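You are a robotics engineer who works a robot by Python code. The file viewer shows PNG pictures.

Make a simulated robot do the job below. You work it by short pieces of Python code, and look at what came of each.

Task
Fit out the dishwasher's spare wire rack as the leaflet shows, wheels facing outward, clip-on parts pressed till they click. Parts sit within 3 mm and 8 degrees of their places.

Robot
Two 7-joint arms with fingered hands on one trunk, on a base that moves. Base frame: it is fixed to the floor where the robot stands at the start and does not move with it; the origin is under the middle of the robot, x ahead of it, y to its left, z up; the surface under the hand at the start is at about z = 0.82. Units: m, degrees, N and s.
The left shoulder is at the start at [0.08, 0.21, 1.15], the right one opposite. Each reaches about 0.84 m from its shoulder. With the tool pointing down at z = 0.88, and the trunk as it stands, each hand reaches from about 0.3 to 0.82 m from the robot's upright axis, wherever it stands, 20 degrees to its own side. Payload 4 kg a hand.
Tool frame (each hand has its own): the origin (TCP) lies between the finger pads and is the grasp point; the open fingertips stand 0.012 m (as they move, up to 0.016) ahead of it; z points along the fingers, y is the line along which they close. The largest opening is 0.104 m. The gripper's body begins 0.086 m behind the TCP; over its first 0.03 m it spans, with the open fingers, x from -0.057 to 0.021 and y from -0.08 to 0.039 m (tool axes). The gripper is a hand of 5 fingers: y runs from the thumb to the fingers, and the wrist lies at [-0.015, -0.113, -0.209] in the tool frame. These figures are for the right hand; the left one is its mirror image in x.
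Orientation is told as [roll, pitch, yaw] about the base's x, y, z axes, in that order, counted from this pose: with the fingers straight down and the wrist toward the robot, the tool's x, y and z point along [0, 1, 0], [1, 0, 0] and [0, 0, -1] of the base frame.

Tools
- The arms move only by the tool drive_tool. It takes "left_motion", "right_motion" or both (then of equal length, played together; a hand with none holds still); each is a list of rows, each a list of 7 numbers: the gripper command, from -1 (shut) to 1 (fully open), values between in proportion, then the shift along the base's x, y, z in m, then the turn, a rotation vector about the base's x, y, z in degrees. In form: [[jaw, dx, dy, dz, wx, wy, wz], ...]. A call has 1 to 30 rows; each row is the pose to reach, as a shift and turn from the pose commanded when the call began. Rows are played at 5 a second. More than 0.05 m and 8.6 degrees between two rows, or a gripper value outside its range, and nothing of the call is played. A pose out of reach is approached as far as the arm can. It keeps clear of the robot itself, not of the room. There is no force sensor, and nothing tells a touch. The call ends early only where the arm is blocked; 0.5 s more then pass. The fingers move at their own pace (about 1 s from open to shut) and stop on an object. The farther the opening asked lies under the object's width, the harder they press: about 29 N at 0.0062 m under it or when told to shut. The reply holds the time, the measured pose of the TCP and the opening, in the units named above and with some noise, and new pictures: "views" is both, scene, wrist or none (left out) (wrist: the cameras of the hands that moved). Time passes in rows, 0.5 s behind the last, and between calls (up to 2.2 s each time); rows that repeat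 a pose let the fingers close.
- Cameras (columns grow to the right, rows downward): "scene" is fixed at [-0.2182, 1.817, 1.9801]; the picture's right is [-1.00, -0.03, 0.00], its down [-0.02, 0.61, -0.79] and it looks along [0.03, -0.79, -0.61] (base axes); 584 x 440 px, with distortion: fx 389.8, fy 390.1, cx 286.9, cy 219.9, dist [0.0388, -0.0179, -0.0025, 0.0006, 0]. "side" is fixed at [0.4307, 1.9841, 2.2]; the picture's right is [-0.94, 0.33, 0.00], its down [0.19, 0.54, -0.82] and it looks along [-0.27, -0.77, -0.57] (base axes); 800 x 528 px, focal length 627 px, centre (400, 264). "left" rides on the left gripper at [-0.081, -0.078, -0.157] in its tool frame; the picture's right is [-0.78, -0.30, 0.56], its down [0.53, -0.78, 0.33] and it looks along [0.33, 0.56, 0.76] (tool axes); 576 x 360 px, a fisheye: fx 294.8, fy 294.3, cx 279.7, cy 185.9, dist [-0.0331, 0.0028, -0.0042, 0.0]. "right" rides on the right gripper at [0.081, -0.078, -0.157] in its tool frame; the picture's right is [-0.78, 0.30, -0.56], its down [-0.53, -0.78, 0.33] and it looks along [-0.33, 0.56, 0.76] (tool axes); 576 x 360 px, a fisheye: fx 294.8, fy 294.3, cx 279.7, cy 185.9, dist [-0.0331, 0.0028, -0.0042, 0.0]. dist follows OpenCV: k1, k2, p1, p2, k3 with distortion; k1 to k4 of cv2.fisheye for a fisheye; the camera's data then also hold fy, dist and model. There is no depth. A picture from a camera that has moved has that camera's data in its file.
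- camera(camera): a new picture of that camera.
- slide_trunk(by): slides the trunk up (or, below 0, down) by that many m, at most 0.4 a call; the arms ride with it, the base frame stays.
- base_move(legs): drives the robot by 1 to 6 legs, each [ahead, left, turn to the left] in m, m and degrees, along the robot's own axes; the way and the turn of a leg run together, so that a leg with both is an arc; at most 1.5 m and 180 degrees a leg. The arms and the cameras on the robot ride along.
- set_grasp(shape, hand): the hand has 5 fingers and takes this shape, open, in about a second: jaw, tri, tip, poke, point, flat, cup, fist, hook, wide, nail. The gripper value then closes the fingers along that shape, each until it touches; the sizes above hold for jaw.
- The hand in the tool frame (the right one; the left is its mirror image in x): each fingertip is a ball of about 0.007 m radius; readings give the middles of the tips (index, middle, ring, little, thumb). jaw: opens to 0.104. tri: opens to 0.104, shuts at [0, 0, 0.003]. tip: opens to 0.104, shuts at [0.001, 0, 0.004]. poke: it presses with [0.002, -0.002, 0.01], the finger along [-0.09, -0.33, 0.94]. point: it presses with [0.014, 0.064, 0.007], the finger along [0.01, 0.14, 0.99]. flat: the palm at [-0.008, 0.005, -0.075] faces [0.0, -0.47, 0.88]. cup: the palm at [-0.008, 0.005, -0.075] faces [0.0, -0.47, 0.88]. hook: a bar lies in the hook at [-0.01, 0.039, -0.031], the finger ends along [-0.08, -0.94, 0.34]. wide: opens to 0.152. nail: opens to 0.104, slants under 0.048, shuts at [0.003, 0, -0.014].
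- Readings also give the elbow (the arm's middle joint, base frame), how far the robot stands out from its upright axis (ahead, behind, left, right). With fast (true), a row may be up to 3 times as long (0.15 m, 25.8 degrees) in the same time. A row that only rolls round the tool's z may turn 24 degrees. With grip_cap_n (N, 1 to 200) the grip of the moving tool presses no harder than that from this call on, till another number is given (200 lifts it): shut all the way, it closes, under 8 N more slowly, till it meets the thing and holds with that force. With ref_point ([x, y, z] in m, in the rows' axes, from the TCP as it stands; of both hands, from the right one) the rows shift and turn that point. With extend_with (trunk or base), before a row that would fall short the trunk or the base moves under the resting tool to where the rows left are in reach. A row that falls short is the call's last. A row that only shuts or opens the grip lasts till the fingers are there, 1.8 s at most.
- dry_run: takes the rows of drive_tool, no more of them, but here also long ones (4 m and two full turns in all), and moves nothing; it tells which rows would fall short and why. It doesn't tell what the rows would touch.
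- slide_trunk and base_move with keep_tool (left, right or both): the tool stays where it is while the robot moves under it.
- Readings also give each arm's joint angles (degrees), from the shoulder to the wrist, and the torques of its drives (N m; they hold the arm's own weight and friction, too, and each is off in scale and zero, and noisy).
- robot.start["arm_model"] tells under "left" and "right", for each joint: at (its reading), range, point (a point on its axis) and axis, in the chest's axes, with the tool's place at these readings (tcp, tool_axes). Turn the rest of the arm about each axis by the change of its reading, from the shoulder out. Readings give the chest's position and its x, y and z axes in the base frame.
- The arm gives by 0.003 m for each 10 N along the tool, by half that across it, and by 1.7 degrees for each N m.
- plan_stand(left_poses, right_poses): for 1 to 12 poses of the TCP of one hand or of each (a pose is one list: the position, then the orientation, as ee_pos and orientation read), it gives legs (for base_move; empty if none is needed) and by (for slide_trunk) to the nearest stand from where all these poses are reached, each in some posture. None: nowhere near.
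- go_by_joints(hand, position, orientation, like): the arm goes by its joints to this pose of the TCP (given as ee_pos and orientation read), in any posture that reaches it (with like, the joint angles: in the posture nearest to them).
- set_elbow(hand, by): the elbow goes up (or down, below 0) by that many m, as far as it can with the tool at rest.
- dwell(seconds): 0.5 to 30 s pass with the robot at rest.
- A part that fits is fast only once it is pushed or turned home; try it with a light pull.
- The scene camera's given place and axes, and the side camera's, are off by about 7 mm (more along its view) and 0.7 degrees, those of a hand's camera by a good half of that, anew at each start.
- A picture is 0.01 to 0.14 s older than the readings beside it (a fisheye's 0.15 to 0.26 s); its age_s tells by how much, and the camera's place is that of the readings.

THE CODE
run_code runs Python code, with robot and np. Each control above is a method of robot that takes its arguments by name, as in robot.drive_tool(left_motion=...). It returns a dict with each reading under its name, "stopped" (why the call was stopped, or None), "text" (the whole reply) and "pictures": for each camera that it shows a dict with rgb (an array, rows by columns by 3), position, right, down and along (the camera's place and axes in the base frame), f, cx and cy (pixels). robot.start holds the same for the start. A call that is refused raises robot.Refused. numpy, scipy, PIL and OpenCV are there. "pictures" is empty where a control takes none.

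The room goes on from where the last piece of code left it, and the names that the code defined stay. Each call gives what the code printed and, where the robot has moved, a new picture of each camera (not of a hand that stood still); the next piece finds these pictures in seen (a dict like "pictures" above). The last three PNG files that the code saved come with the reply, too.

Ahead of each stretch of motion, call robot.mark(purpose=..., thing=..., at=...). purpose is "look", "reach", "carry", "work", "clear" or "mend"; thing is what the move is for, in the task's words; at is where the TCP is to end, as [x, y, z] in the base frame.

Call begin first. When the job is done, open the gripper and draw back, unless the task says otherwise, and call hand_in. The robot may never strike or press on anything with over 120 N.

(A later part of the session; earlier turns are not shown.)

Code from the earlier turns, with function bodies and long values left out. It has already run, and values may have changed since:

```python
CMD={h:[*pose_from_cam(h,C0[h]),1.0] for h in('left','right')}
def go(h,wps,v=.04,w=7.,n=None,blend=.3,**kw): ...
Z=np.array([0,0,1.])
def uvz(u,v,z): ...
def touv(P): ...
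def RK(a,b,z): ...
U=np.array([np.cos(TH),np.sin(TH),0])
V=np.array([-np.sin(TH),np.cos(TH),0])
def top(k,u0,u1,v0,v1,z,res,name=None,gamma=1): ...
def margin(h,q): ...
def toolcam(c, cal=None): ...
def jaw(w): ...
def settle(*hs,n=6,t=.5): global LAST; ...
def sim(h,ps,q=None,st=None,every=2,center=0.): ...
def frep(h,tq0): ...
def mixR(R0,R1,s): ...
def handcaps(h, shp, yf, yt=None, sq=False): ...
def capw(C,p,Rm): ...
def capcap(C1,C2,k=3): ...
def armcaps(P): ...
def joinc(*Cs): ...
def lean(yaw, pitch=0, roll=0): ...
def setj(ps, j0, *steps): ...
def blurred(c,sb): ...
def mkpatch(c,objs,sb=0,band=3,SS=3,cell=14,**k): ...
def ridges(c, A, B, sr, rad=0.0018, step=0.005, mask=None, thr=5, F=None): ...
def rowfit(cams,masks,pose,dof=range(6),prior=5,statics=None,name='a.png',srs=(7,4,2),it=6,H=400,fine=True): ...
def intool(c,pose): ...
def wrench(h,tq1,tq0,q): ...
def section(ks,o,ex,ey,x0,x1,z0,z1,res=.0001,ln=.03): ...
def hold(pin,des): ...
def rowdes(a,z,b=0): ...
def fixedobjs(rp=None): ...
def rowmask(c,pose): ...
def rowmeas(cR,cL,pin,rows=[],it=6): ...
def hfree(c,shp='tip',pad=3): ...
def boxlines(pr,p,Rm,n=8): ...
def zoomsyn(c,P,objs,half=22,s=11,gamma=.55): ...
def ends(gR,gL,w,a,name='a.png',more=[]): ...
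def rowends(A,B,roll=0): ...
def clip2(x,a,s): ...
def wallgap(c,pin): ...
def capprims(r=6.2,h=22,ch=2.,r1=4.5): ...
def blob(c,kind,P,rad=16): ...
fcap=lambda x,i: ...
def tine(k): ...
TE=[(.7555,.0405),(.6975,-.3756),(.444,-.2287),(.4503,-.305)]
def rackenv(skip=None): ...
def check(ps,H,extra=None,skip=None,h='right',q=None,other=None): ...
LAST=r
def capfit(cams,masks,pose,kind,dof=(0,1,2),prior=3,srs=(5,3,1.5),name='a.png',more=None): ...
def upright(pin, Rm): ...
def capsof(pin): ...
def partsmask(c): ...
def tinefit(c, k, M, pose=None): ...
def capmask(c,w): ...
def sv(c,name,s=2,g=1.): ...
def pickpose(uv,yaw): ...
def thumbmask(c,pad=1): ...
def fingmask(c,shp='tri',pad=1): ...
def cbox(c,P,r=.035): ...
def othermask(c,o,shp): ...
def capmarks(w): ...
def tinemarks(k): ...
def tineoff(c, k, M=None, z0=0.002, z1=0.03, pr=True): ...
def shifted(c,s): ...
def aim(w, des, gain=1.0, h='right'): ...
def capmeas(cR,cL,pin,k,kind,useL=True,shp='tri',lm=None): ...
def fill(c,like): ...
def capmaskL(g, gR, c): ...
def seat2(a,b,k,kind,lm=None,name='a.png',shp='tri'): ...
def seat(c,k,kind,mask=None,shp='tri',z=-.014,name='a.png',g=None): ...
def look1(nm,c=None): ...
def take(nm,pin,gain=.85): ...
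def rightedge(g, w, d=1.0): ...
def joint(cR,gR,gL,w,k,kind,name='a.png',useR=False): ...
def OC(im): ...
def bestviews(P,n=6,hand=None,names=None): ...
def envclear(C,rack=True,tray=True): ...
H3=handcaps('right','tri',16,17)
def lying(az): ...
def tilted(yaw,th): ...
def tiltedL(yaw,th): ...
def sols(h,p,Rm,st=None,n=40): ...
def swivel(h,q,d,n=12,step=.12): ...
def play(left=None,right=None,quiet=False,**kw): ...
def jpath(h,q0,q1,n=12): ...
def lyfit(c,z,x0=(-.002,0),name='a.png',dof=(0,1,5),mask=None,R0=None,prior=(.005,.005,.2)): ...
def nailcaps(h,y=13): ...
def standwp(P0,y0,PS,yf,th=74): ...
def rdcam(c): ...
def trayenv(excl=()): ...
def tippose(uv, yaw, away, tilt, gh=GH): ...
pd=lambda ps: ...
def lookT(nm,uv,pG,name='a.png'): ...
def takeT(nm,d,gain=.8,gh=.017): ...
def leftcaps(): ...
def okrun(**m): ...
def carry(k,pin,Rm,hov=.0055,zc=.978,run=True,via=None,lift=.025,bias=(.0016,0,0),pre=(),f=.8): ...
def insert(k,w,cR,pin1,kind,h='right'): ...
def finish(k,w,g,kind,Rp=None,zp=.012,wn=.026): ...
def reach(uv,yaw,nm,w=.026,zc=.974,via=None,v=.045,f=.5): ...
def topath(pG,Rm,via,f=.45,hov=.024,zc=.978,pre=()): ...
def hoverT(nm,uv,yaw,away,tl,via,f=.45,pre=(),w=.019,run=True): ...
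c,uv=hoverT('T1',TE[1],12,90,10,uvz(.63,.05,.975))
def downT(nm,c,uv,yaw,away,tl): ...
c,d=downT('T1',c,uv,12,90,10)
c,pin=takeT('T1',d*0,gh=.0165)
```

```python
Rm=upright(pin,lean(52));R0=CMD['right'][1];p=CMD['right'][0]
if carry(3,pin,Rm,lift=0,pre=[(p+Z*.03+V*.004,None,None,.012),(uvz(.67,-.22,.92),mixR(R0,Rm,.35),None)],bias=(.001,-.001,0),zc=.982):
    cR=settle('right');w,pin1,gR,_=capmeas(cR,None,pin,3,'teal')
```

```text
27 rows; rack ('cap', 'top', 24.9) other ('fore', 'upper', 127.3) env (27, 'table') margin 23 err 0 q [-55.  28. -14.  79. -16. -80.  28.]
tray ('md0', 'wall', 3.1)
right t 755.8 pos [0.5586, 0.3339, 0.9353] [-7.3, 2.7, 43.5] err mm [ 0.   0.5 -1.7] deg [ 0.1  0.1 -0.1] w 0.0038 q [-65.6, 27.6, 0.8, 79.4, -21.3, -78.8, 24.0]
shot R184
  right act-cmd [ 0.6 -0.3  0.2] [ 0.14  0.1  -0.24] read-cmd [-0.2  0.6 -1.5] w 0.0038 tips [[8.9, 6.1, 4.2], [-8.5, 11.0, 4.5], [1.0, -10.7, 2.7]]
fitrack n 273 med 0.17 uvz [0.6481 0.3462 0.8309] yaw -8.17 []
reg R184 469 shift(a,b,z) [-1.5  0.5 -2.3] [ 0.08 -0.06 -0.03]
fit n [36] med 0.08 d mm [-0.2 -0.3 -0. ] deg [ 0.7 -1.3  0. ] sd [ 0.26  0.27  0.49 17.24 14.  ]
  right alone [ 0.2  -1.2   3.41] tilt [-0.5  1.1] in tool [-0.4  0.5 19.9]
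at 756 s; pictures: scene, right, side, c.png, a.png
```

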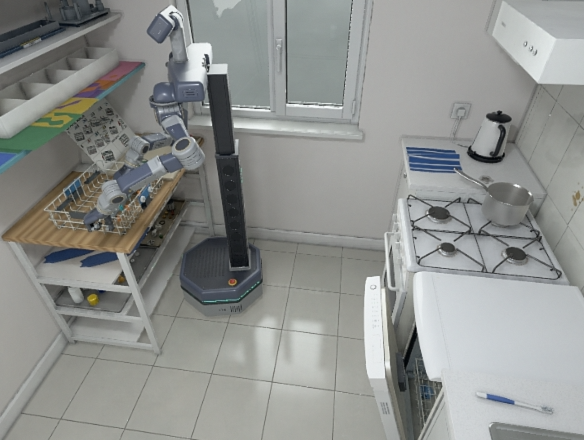

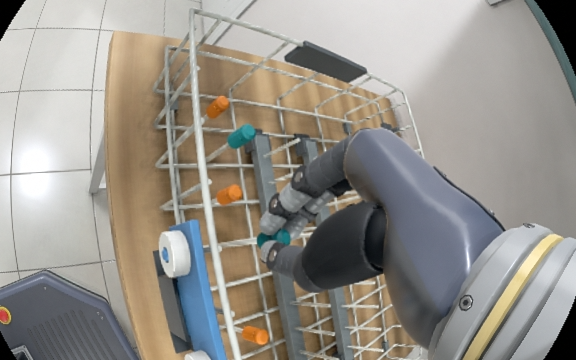

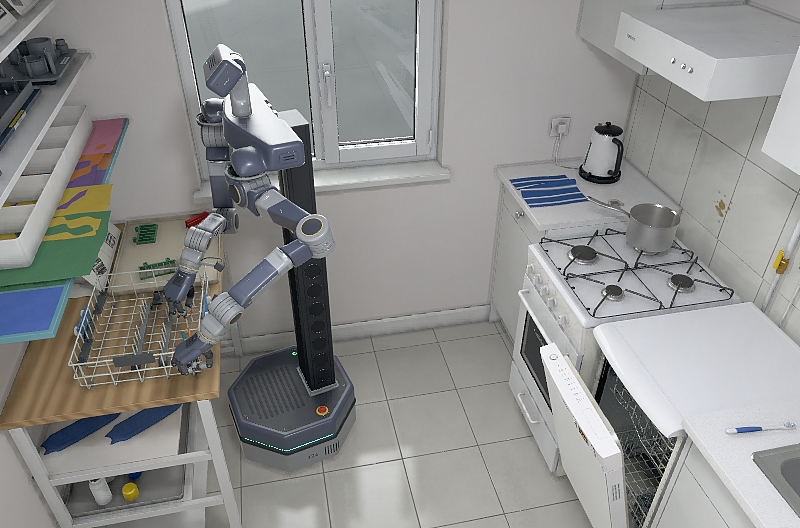

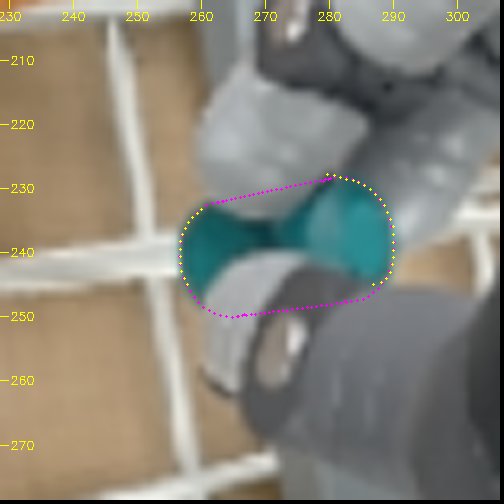

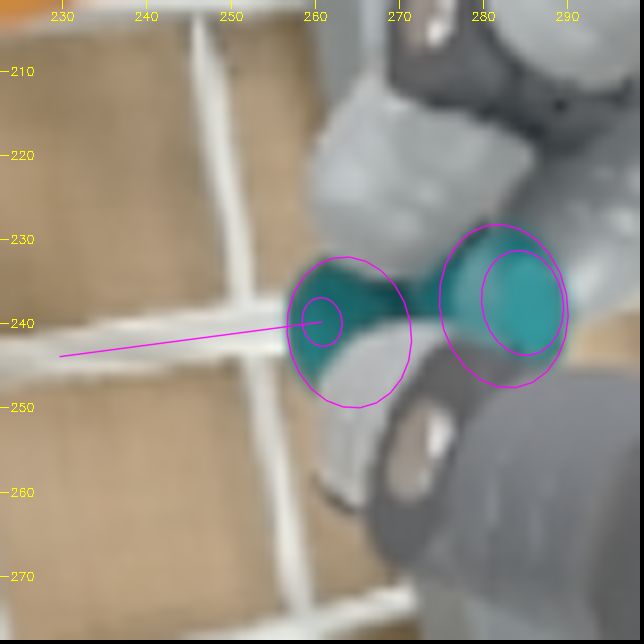

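```python
ok,(wq,gq,pq)=insert(3,w,cR,pin1,'teal')
if ok:
    c,g=finish(3,wq,gq,'teal',lean(50),wn=.019)
    for k in(1,2,4): seat(c,k,OC if k%2==0 else 'teal',g=g,name='b.png',mask=hfree(c,'tri')[0])
```

```text
shot R185
  right act-cmd [ 0.1 -1.3  0.7] [ 0.12 -0.03 -0.31] read-cmd [-0.3 -0.4 -0.9] w 0.0038 tips [[8.9, 6.1, 4.2], [-8.5, 11.0, 4.5], [1.0, -10.7, 2.7]]
fitrack n 271 med 0.17 uvz [0.6475 0.3456 0.8312] yaw -8.24 []
reg R185 470 shift(a,b,z) [-1.1  0.9 -2.2] [0.08 0.07 0.03]
fit n [36] med 0.08 d mm [ 0. -0. -0.] deg [0.3 0.  0. ] sd [ 0.26  0.27  0.49 16.96 13.75]
  right alone [-0.05 -0.97  2.83] tilt [-0.4  1.3] in tool [-0.4  0.4 19.9]
  F(a,b,z) [-0.6 -0.7  1.6] err [ 1.3 -1.3  0.8] w 0.0038
shot R186
  right act-cmd [1.5 0.9 0. ] [ 0.08 -0.2  -0.18] read-cmd [ 1.1 -1.6  0.7] w 0.0038 tips [[8.9, 6.1, 4.2], [-8.5, 11.0, 4.5], [1.0, -10.7, 2.7]]
fitrack n 258 med 0.22 uvz [0.6481 0.3482 0.8302] yaw -8.08 []
reg R186 444 shift(a,b,z) [-1.9 -1.6 -0.6] [ 0.07  0.25 -0.11]
fit n [37] med 0.08 d mm [0.1 0.1 0. ] deg [0.1 2.3 0. ] sd [ 0.27  0.27  0.49 17.69 15.34]
  right alone [-0.12  0.03 -4.06] tilt [1.5 0. ] in tool [ 0.2  0.4 19.8]
on the tine True
  F(a,b,z) [-1.9  0.4  2.6] err [-0.8 -0.5 -0.3] w 0.0038
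6 rows; rack ('thIP', 'top', 17.5) other ('fore', 'upper', 157.3) env (108, 'table') margin 38 err 0 q [-56.  24.  -8.  84. -14. -75.  29.]
7 rows; rack ('th1', 'top', 24.7) other ('fore', 'upper', 163.9) env (112, 'table') margin 40 err 0 q [-55.  23. -10.  82. -14. -73.  30.]
  F(a,b,z) [-3.5 -4.3 14. ] err [-2.6  2.2  8.4] w 0.0
shot R187
  right act-cmd [ 0.6  1.  -0.8] [ 0.1   0.09 -0.09] read-cmd [ 0.5 -0.1  0.5] w 0.018 tips [[8.8, 15.6, 3.7], [-8.4, 17.1, 4.1], [-0.7, -17.1, 2.9]]
fitrack n 265 med 0.16 uvz [0.6477 0.3476 0.8286] yaw -8.10 []
reg R187 445 shift(a,b,z) [-1.1 -0.7  0. ] [ 0.05 -0.05 -0.09]
  seat R187 3 [  0.01  -0.13 -13.69] 85
  seat R187 1 [  0.07  -0.09 -14.15] 110
  seat R187 2 [  0.07  -0.18 -13.77] 111
  seat R187 4 [  0.01   0.01 -13.88] 108
at 766 s; pictures: scene, right, side, c.png, a.png, b.png
```

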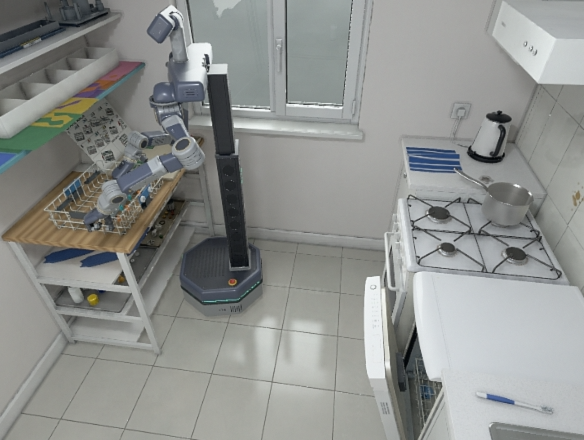

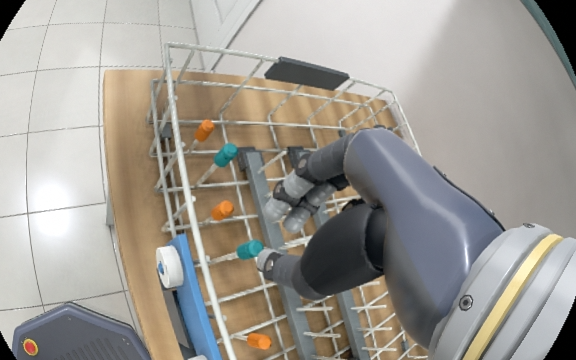

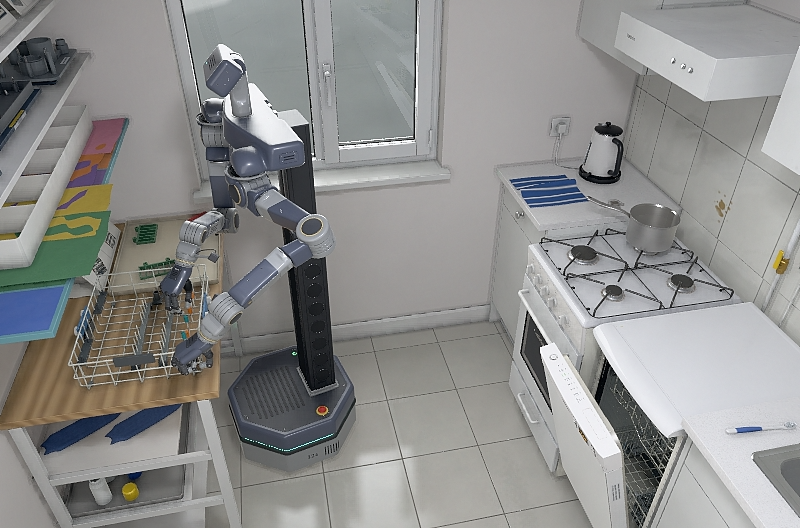

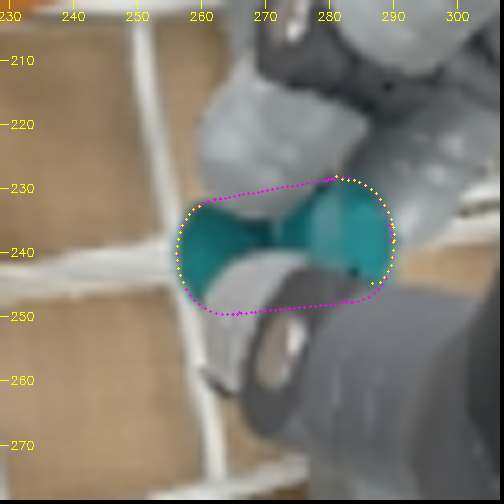

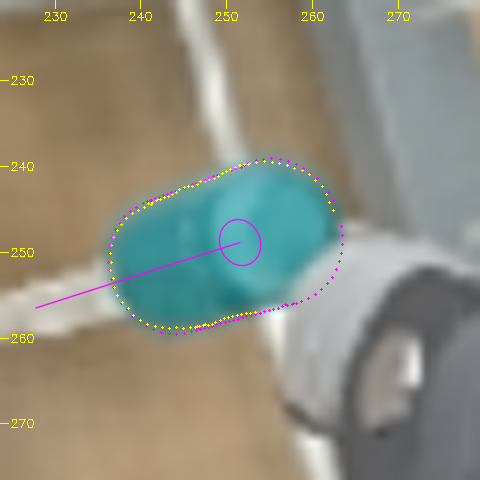

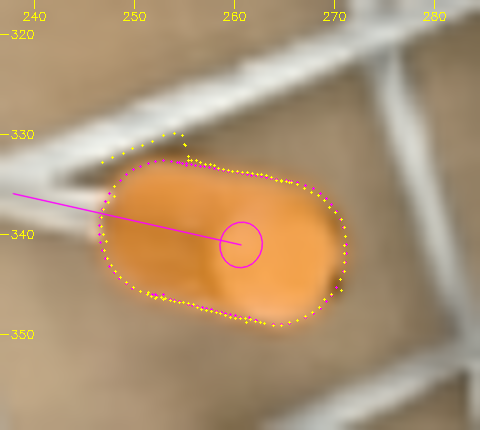

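```python
r_=hoverT('T2',TE[2],72,0,10,uvz(.51,.05,.975),f=.4)
if r_: c,uv=r_;print(LAST['right_joint angles'],touv(LAST['right_elbow']))
```

```text
20 rows; rack ('md0', 'top', 28.9) other ('fore', 'upper', 142.7) env (55, 'table') margin 11 err 0 q [-36. -48.  70.  94.  78. -92. -96.]
right t 771.4 pos [0.4221, -0.2761, 0.8679] [9.4, 2.9, 65.9] err mm [-0.8 -0.1 -1.1] deg [ 0.1 -0.2 -0.1] w 0.0185 q [-37.4, -52.0, 67.2, 94.8, 82.1, -87.5, -95.7]
shot R188
  right act-cmd [-0.2 -0.3  0.7] [ 0.13 -0.23 -0.2 ] read-cmd [-0.7  0.1 -1.2] w 0.0185 tips [[8.8, 15.6, 3.7], [-8.4, 17.1, 4.1], [-0.7, -17.1, 2.9]]
fit n [83] med 0.21 d mm [0.6 0.3 0. ] deg [0. 0. 0.] sd [0.08 0.07]
(np.float64(0.4432331890111959), np.float64(-0.2273684368709414))
[-37.4, -52.0, 67.2, 94.8, 82.1, -87.5, -95.7] [ 0.18535902 -0.24851399  1.1406    ]
at 772 s; pictures: scene, right, side, a.png, c.png
```

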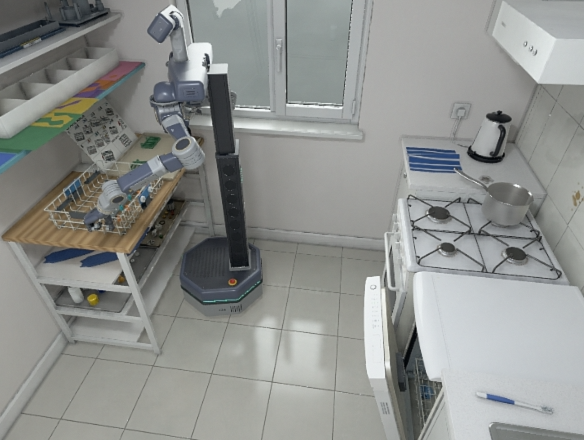

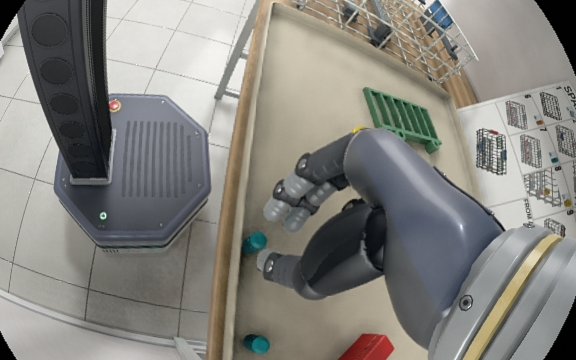

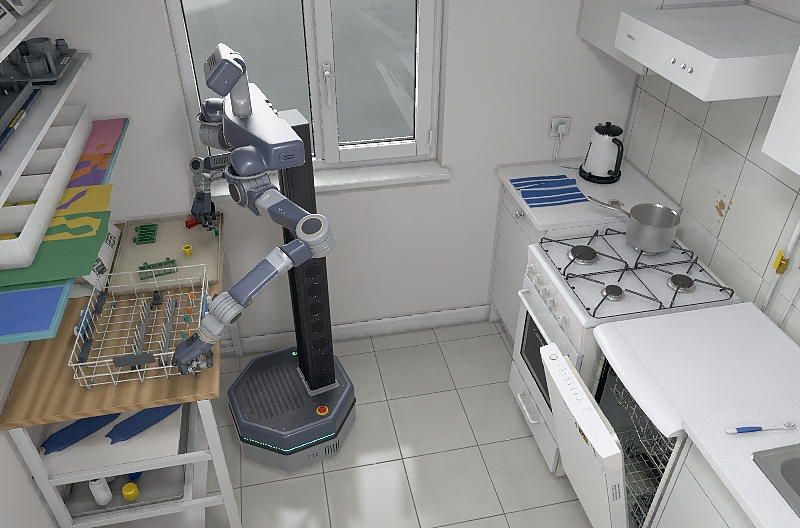

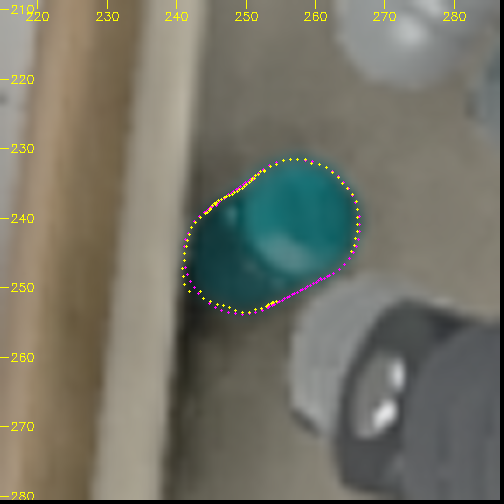

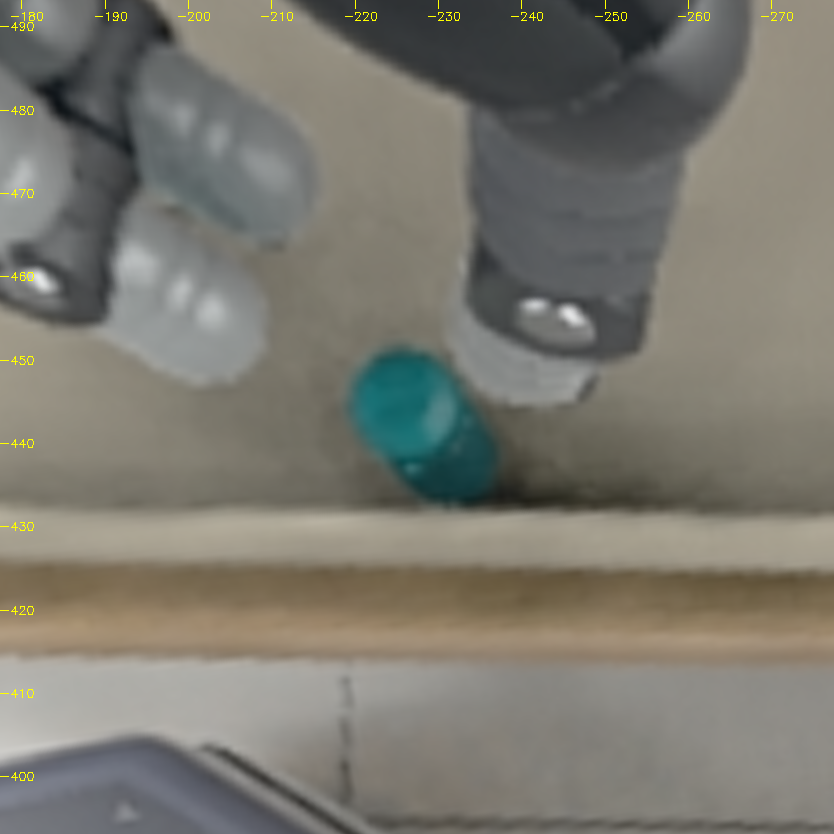

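```python
c,d=downT('T2',c,uv,72,0,10)
```

```text
right t 773.1 pos [0.4212, -0.2742, 0.8454] [9.4, 2.9, 65.9] err mm [ 1.6  1.1 -0.4] deg [ 0.1 -0.2 -0.1] w 0.0185 q [-37.4, -50.1, 65.3, 91.2, 80.4, -85.3, -98.2]
  F(a,b,z) [-0.2  0.2 -0.7] err [ 1.4  1.3 -0.4] w 0.0185
shot R189
  right act-cmd [ 1.9  0.2 -0.6] [ 0.11 -0.29 -0.24] read-cmd [ 1.6  1.  -0.2] w 0.0185 tips [[8.8, 15.6, 3.7], [-8.4, 17.1, 4.1], [-0.7, -17.1, 2.9]]
fit n [85] med 0.15 d mm [0.6 1.1 0. ] deg [0. 0. 0.] sd [0.08 0.06]
to go (tool) [ 1.2 -0.4  0.7] uvz [-1.4 -0.  -0.5]
at 774 s; pictures: scene, right, side, a.png
```

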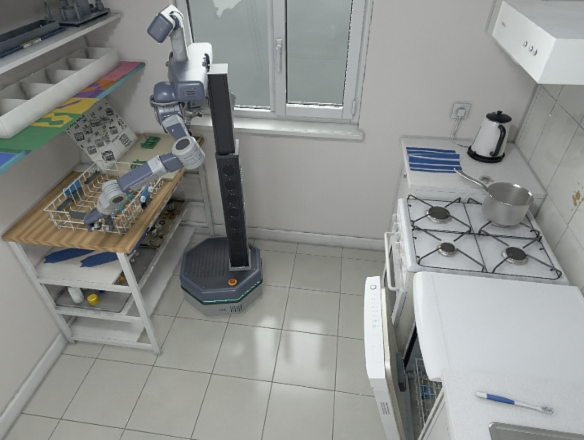

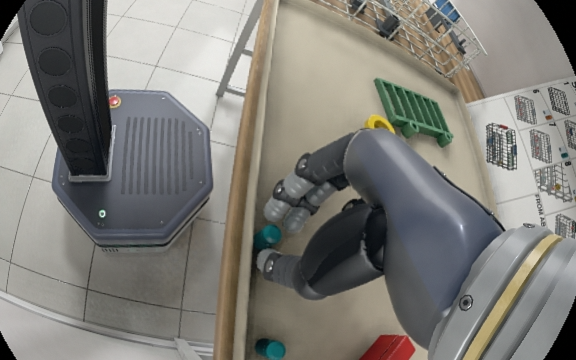

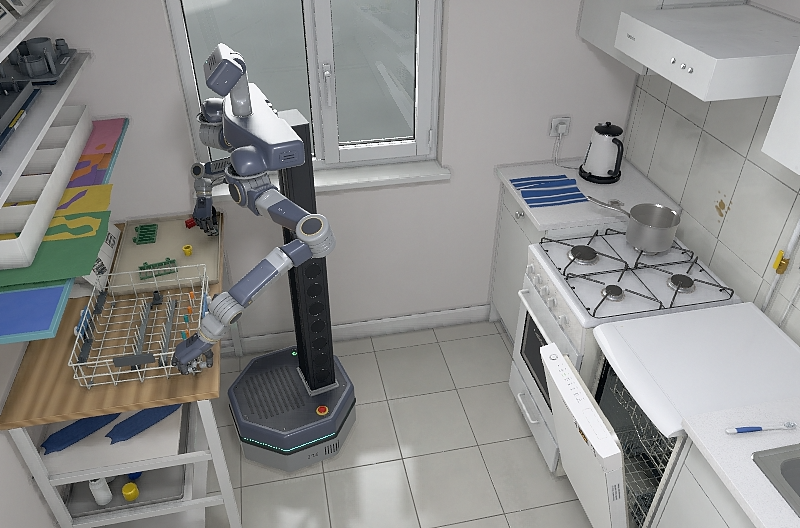

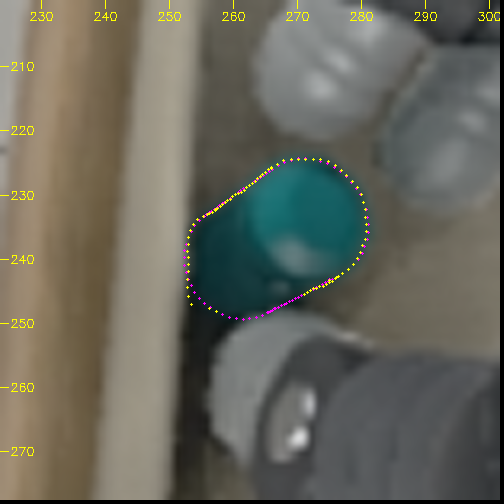

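```python
c,pin=takeT('T2',d,gain=1.15,gh=.0165);print(LAST['right_ee_pos'])
```

```text
right t 775.3 pos [0.4185, -0.2758, 0.8463] [9.4, 3.0, 65.9] err mm [ 0.4 -0.6  1. ] deg [ 0.  -0.1 -0.1] w 0.0023 q [-37.0, -50.3, 65.2, 91.3, 80.5, -85.4, -98.5]
shot R190
  right act-cmd [1.2 0.4 0.5] [ 0.16 -0.23 -0.13] read-cmd [ 0.6 -0.2  0.9] w 0.0004 tips [[9.1, 10.8, 4.7], [-9.6, 4.2, 3.2], [-1.0, -10.2, 3.6]]
fit n [40] med 0.09 d mm [2.  0.2 0. ] deg [-3.4 -9.9  0. ] sd [ 0.34  0.39  0.69 18.1  12.81]
cap in tool [-0.   1.9 19.8] [ 9.9 -3.4]
[0.4187, -0.2754, 0.8462]
at 776 s; pictures: scene, right, side, a.png
```

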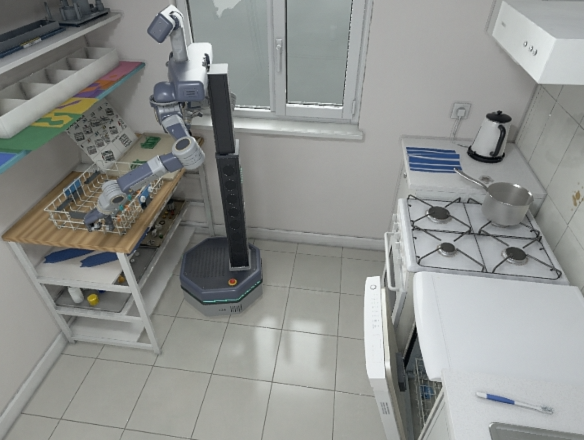

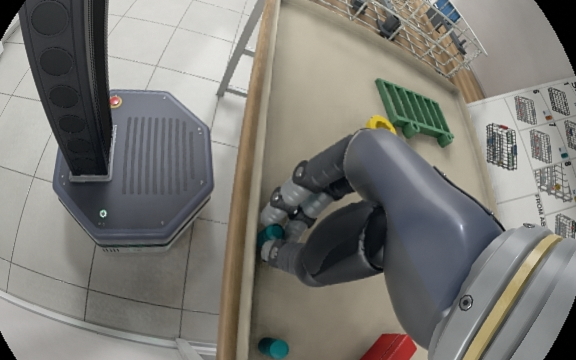

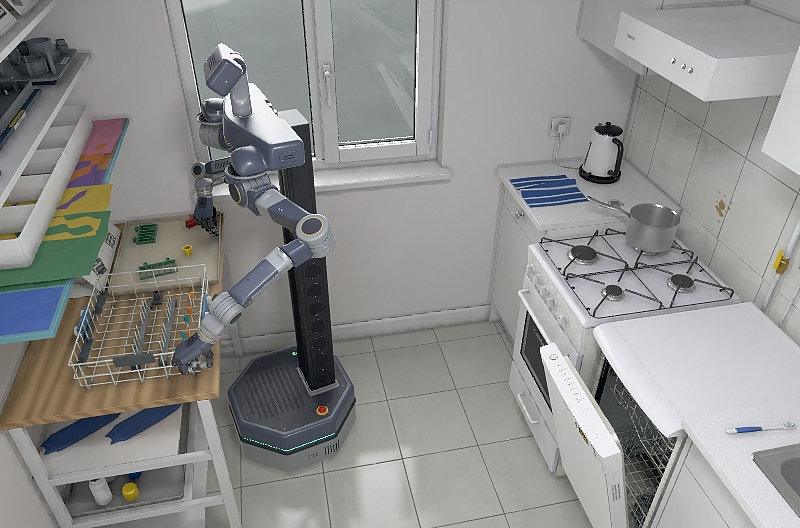

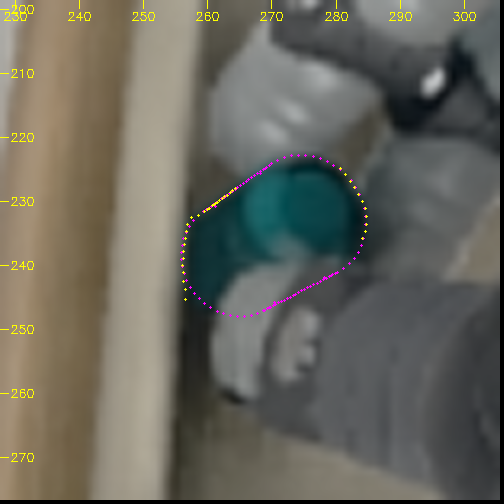

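```python
g=rdcam(c);w=capfit([g],[fingmask(c)],(uvz(*uv,.824),np.eye(3)),'teal',dof=(0,1),prior=2,srs=(3,1.5));pin=intool(g,w);pin=(pin[0],pin[1]);print((pin[0]*1e3).round(1),np.degrees(pin[1][:2,2]).round(1))
robot.mark(purpose='carry',thing='teal cap',at=RK(*tine(5)).tolist())
go('right',[(CMD['right'][0]+Z*.02+U*.016,None,None)],v=.009)
c=settle('right');pin=capfit([toolcam(c)],[fingmask(c)],pin,'teal',dof=range(5),prior=[2,2,.4,3,3],srs=(3,1.5));print('cap in tool',(pin[0]*1e3).round(1),np.degrees(pin[1][:2,2]).round(1))
```

```text
fit n [41] med 0.11 d mm [1.1 1.4 0. ] deg [0. 0. 0.] sd [0.08 0.09]
[-1.   3.  22.2] [ 9.3 -2.8]
right t 777.1 pos [0.4331, -0.2783, 0.8648] [9.4, 2.9, 65.9] err mm [-0.9 -1.4 -0.5] deg [ 0.1 -0.2 -0.1] w 0.0026 q [-40.2, -50.7, 68.5, 93.3, 81.7, -87.3, -94.8]
shot R191
  right act-cmd [ 1.4 -0.6 -0.4] [ 0.16 -0.21 -0.19] read-cmd [-1.2 -1.5 -0.6] w 0.0026 tips [[9.3, 12.1, 5.4], [-9.2, 5.1, 3.4], [0.2, -10.1, 2.6]]
fit n [46] med 0.08 d mm [ 0.1 -0.1 -0. ] deg [ 3.  -1.2  0. ] sd [ 0.2   0.23  0.4  15.06  8.97]
cap in tool [-1.2  2.4 22.2] [10.5  0.2]
at 778 s; pictures: scene, right, side, a.png
```

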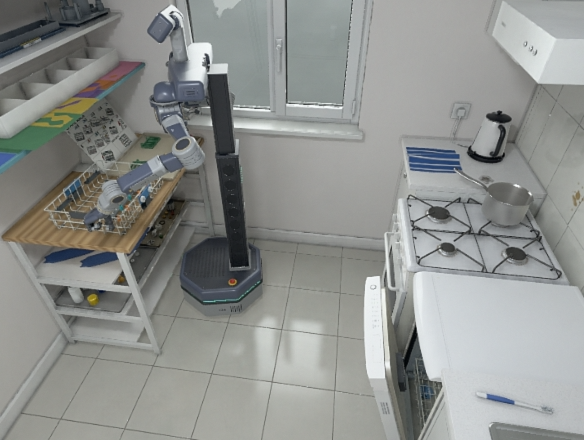

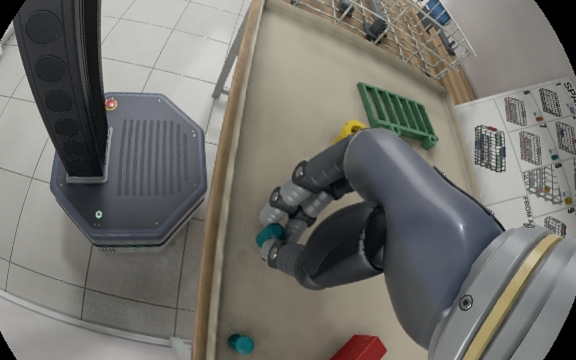

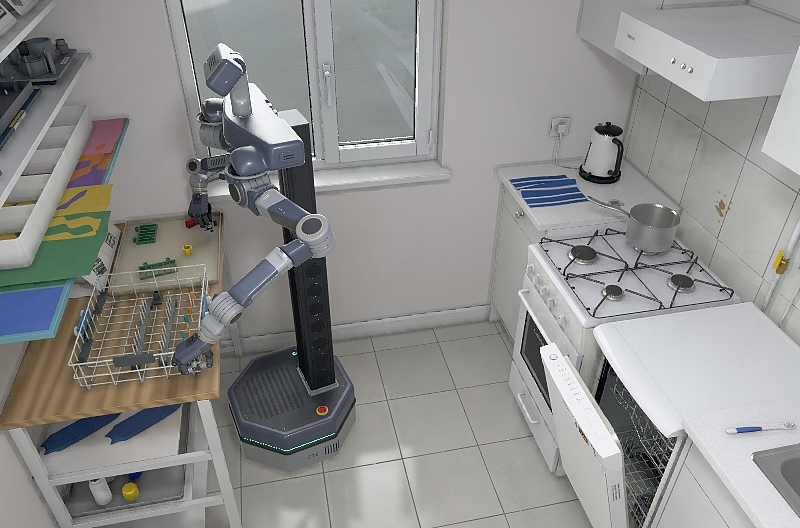

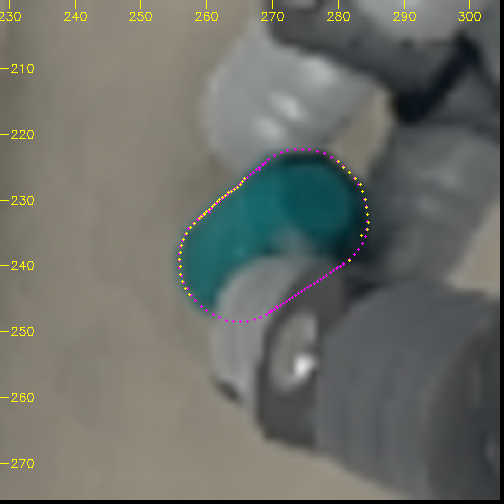

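```python
Rm=upright(pin,lean(55))
if carry(5,pin,Rm,lift=0,pre=[(uvz(.485,-.17,.91),mixR(CMD['right'][1],Rm,.3),None,.03)],via=uvz(.51,.05,.98),bias=(.0005,0,0),zc=.984):
    cR=settle('right');w,pin1,gR,_=capmeas(cR,None,pin,5,'teal')
```

```text
19 rows; rack ('cap', 'top', 23.5) other ('cam', 'upper', 183.3) env (46, 'table') margin 12 err 0 q [-48.   1.   2. 109.   6. -72.   8.]
tray ('cap', 'wall', 26.2)
right t 782.2 pos [0.5435, 0.2083, 0.9404] [10.5, -0.3, 46.8] err mm [ 0.2 -2.   1.1] deg [ 0.1 -0.1  0. ] w 0.001 q [-52.1, 0.2, 6.6, 110.5, 5.6, -72.5, 8.7]
shot R192
  right act-cmd [ 1.3 -1.2  0.6] [-0.04 -0.03 -0.03] read-cmd [ 0.2 -2.2  1. ] w 0.001 tips [[9.3, 12.1, 5.4], [-9.3, 6.1, 3.8], [-0.9, -8.8, 3.5]]
fitrack n 306 med 0.17 uvz [0.6476 0.3473 0.8291] yaw -8.07 []
reg R192 531 shift(a,b,z) [-1.2 -0.2 -0.6] [ 0.04 -0.05 -0.14]
fit n [48] med 0.08 d mm [ 0.6 -0.3  0. ] deg [2.3 2.4 0. ] sd [ 0.24  0.29  0.49 17.93  9.45]
  right alone [-0.56 -1.09  5.59] tilt [3.2 0.4] in tool [-0.1  1.7 22.2]
at 783 s; pictures: scene, right, side, c.png, a.png
```

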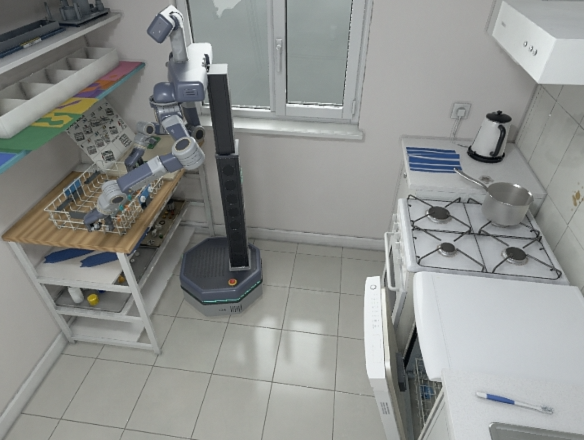

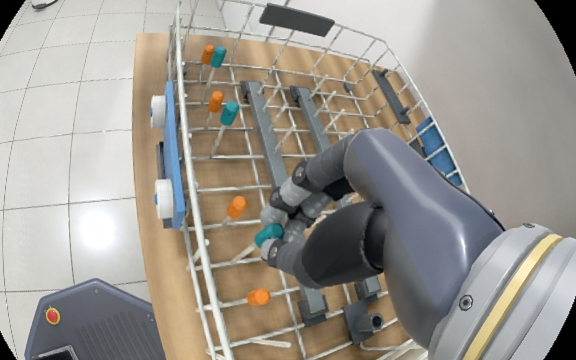

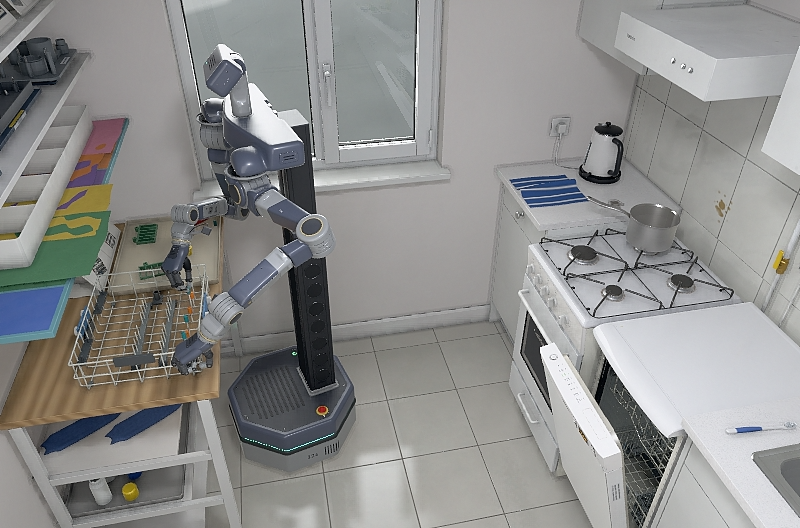

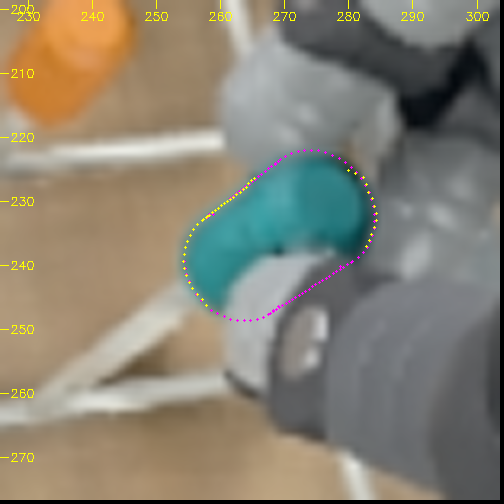

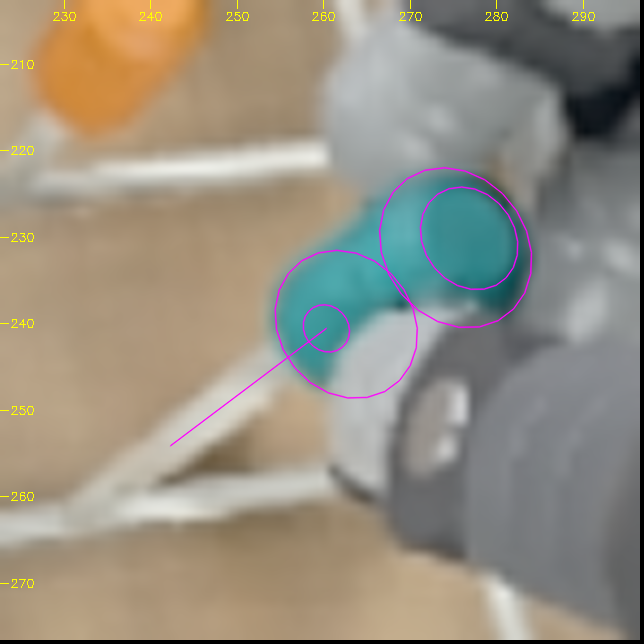

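```python
ok,(wq,gq,pq)=insert(5,w,cR,pin1,'teal')
if ok:
    c,g=finish(5,wq,gq,'teal',lean(53),wn=.019)
    for k in(3,4,6): seat(c,k,OC if k%2==0 else 'teal',g=g,name='b.png',mask=hfree(c,'tri')[0])
```

```text
shot R193
  right act-cmd [0.8 0.3 2.3] [ 0.01  0.06 -0.11] read-cmd [-0.2 -0.6  2.4] w 0.001 tips [[9.3, 12.1, 5.4], [-9.3, 6.1, 3.8], [-0.9, -8.8, 3.5]]
fitrack n 302 med 0.18 uvz [0.6471 0.3478 0.83  ] yaw -8.16 []
reg R193 518 shift(a,b,z) [-0.6 -0.8 -1.7] [ 0.03 -0.11 -0.05]
fit n [48] med 0.11 d mm [-0.  -0.1  0. ] deg [-0.5  0.   0. ] sd [ 0.24  0.28  0.49 16.74  9.6 ]
  right alone [-0.11  0.58  2.81] tilt [ 2.9 -0. ] in tool [-0.1  1.7 22.3]
  F(a,b,z) [ 0.2  0.4 -0.8] err [ 0.3 -2.2  0.6] w 0.001
shot R194
  right act-cmd [ 2.  -0.1  2.1] [-0.03 -0.14 -0.06] read-cmd [-0.2 -1.8  1. ] w 0.001 tips [[9.3, 12.1, 5.4], [-9.3, 6.1, 3.8], [-0.9, -8.8, 3.5]]
fitrack n 308 med 0.17 uvz [0.6486 0.3475 0.8318] yaw -8.12 []
reg R194 551 shift(a,b,z) [-2.2 -0.5 -2.8] [-0.04  0.03 -0.11]
fit n [48] med 0.05 d mm [-0.1  0.1 -0. ] deg [ 0.2 -1.   0. ] sd [ 0.23  0.28  0.49 15.64  9.39]
  right alone [-0.07  0.11 -6.37] tilt [2.1 0.8] in tool [-0.5  1.7 22.2]
on the tine True
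  F(a,b,z) [-0.7 -1.   0.9] err [1.2 0.1 1. ] w 0.001
6 rows; rack ('thIP', 'top', 25.6) other ('cam', 'upper', 189.3) env (111, 'table') margin 38 err 0 q [-50.   3.  -5. 109. -10. -76.  16.]
7 rows; rack ('th1', 'top', 25.3) other ('cam', 'upper', 189.9) env (112, 'table') margin 38 err 0 q [-48.   2.  -8. 107. -10. -73.  17.]
  F(a,b,z) [-2.3 -6.2 18.9] err [-0.6 -0.9  8. ] w 0.0
shot R195
  right act-cmd [0.9 1.1 1.5] [ 0.11 -0.09 -0.1 ] read-cmd [-0.9 -0.1  1. ] w 0.018 tips [[8.5, 17.3, 4.1], [-8.5, 15.7, 4.4], [-0.5, -17.9, 2.9]]
fitrack n 333 med 0.14 uvz [0.6484 0.3482 0.8308] yaw -8.07 []
reg R195 579 shift(a,b,z) [-2.1 -1.1 -1.9] [ 0.    0.04 -0.15]
  seat R195 5 [  0.03  -0.26 -13.74] 86
  seat R195 3 [  0.22  -0.19 -14.14] 115
  seat R195 4 [  0.13  -0.27 -14.14] 109
  seat R195 6 [ -0.03  -0.15 -13.78] 110
at 793 s; pictures: scene, right, side, c.png, a.png, b.png
```

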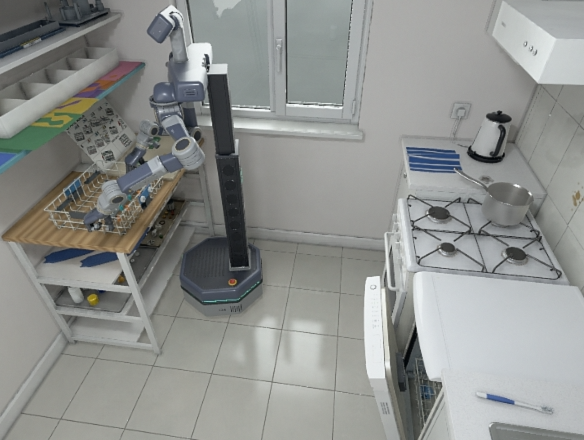

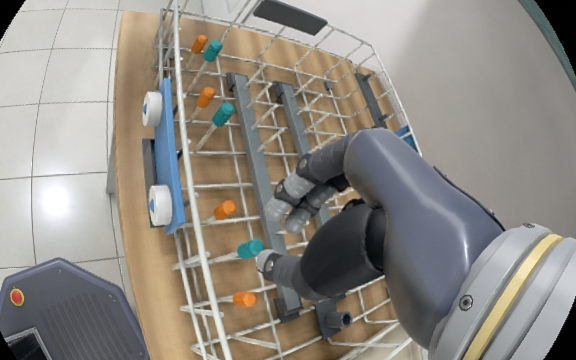

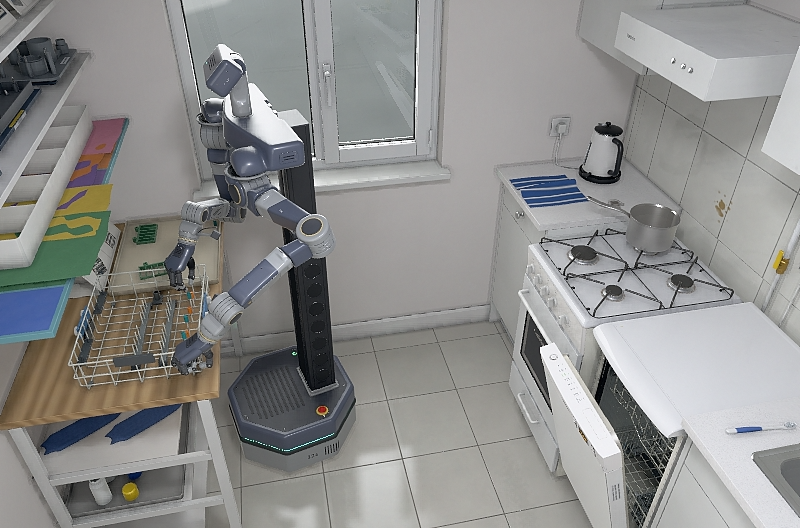

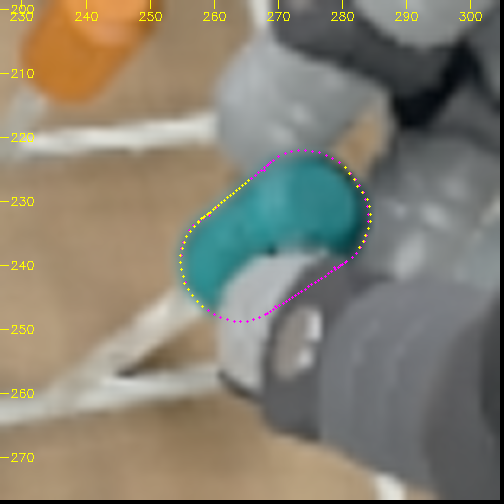

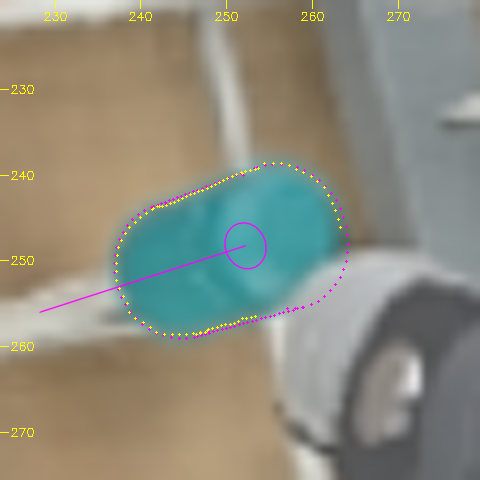

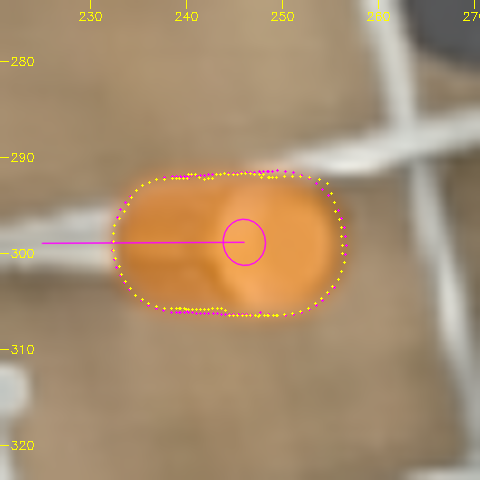

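```python
for k in('R188','R191'):
    w=capfit([rdcam(k)],[None],(uvz(*TE[3],.824),np.eye(3)),'teal',dof=(0,1),prior=6,srs=(6,3,1.5),name='c.png');print(k,touv(w[0]).round(4))
E=trayenv(['T3'])
for yaw in(45,52,58):
    for away,tl in((25,10),(45,10),(35,7)):
        pG,Rm=tippose(TE[3],yaw,away,tl,.0168);ps=topath(pG,Rm,uvz(.51,.05,.975),hov=0);o=sim('right',ps,every=0,center=.01);q,P,_,_=o[-1]
        print(yaw,away,tl,[capcap(capw(handcaps('right','tri',yf,yt),pG,Rm),E,1)[0] for yf,yt in((8,11.5),(16.5,18))],q.round(),min(round(margin('right',x[0])) for x in o),min(envclear(joinc(capw(H3,x[2],x[3]),armcaps(x[1])),False,False) for x in o[-6:]),touv(P[5]).round(3))
```

```text
fit n [109] med 0.18 d mm [1.1 1.  0. ] deg [0. 0. 0.] sd [0.09 0.05]
R188 [ 0.4496 -0.3026  0.824 ]
fit n [109] med 0.19 d mm [-0.8 -0.2  0. ] deg [0. 0. 0.] sd [0.07 0.05]
R191 [ 0.4478 -0.304   0.824 ]
45 25 10 [('th0', 'wall', 5.2), ('th0', 'wall', 1.7)] [-28. -44.  77.  89.  71. -82. -89.] 8 (31, 'table') [ 0.416 -0.378  1.069]
45 45 10 [('th0', 'wall', 4.6), ('th0', 'wall', 1.2)] [-24. -43.  74.  92.  69. -80. -91.] 7 (31, 'table') [ 0.408 -0.366  1.071]
45 35 7 [('th0', 'wall', 3.9), ('th0', 'wall', 0.2)] [-26. -44.  76.  89.  74. -81. -93.] 7 (32, 'table') [ 0.402 -0.379  1.066]
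52 25 10 [('th0', 'wall', 6.2), ('th0', 'wall', 3.1)] [-33. -45.  78.  86.  73. -85. -93.] 8 (27, 'rwall') [ 0.427 -0.386  1.068]
52 45 10 [('th0', 'wall', 5.7), ('th0', 'wall', 2.7)] [-29. -44.  76.  90.  71. -83. -95.] 8 (31, 'table') [ 0.419 -0.374  1.071]
52 35 7 [('th0', 'wall', 4.9), ('th0', 'wall', 1.6)] [-30. -45.  77.  86.  75. -84. -97.] 8 (26, 'rwall') [ 0.413 -0.387  1.065]
58 25 10 [('th0', 'wall', 7.2), ('th0', 'wall', 4.5)] [-36. -46.  79.  85.  74. -87. -97.] 9 (22, 'rwall') [ 0.438 -0.391  1.066]
58 45 10 [('th0', 'wall', 6.7), ('th0', 'wall', 4.1)] [-32. -45.  77.  88.  72. -85. -99.] 8 (31, 'table') [ 0.43  -0.379  1.07 ]
58 35 7 [('th0', 'wall', 5.9), ('th0', 'wall', 3.1)] [ -33.  -46.   78.   85.   76.  -86. -101.] 8 (21, 'rwall') [ 0.424 -0.392  1.065]
at 793 s; pictures: c.png
```

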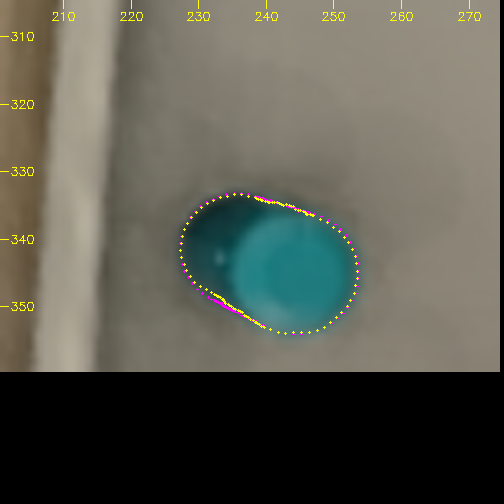

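```python
r_=hoverT('T3',TE[3],58,52,9,uvz(.51,.05,.975),f=.4,w=.021)
if r_: c,uv=r_;print(LAST['right_joint angles'],touv(LAST['right_elbow']))
```

```text
19 rows; rack ('th0', 'cap', 29.1) other ('cam', 'upper', 163.3) env (37, 'rwall') margin 8 err 0 q [-30. -45.  79.  92.  72. -88. -98.]
right t 797.8 pos [0.4176, -0.348, 0.8703] [1.0, 8.9, 51.8] err mm [ 0.2 -1.8  1.2] deg [ 0.1  0.  -0.1] w 0.0202 q [-30.7, -50.3, 74.8, 93.0, 77.1, -83.6, -96.4]
shot R196
  right act-cmd [ 0.1 -0.7  1.1] [-0.01 -0.17 -0.15] read-cmd [ 0.3 -1.7  1.2] w 0.0202 tips [[8.1, 18.4, 4.3], [-9.9, 17.3, 3.7], [0.1, -19.4, 2.9]]
fit n [93] med 0.14 d mm [ 2.3 -0.4  0. ] deg [0. 0. 0.] sd [0.09 0.05]
(np.float64(0.4509644482170184), np.float64(-0.30388123888638485))
[-30.7, -50.3, 74.8, 93.0, 77.1, -83.6, -96.4] [ 0.16981603 -0.22214004  1.133     ]
at 798 s; pictures: scene, right, side, a.png, c.png
```

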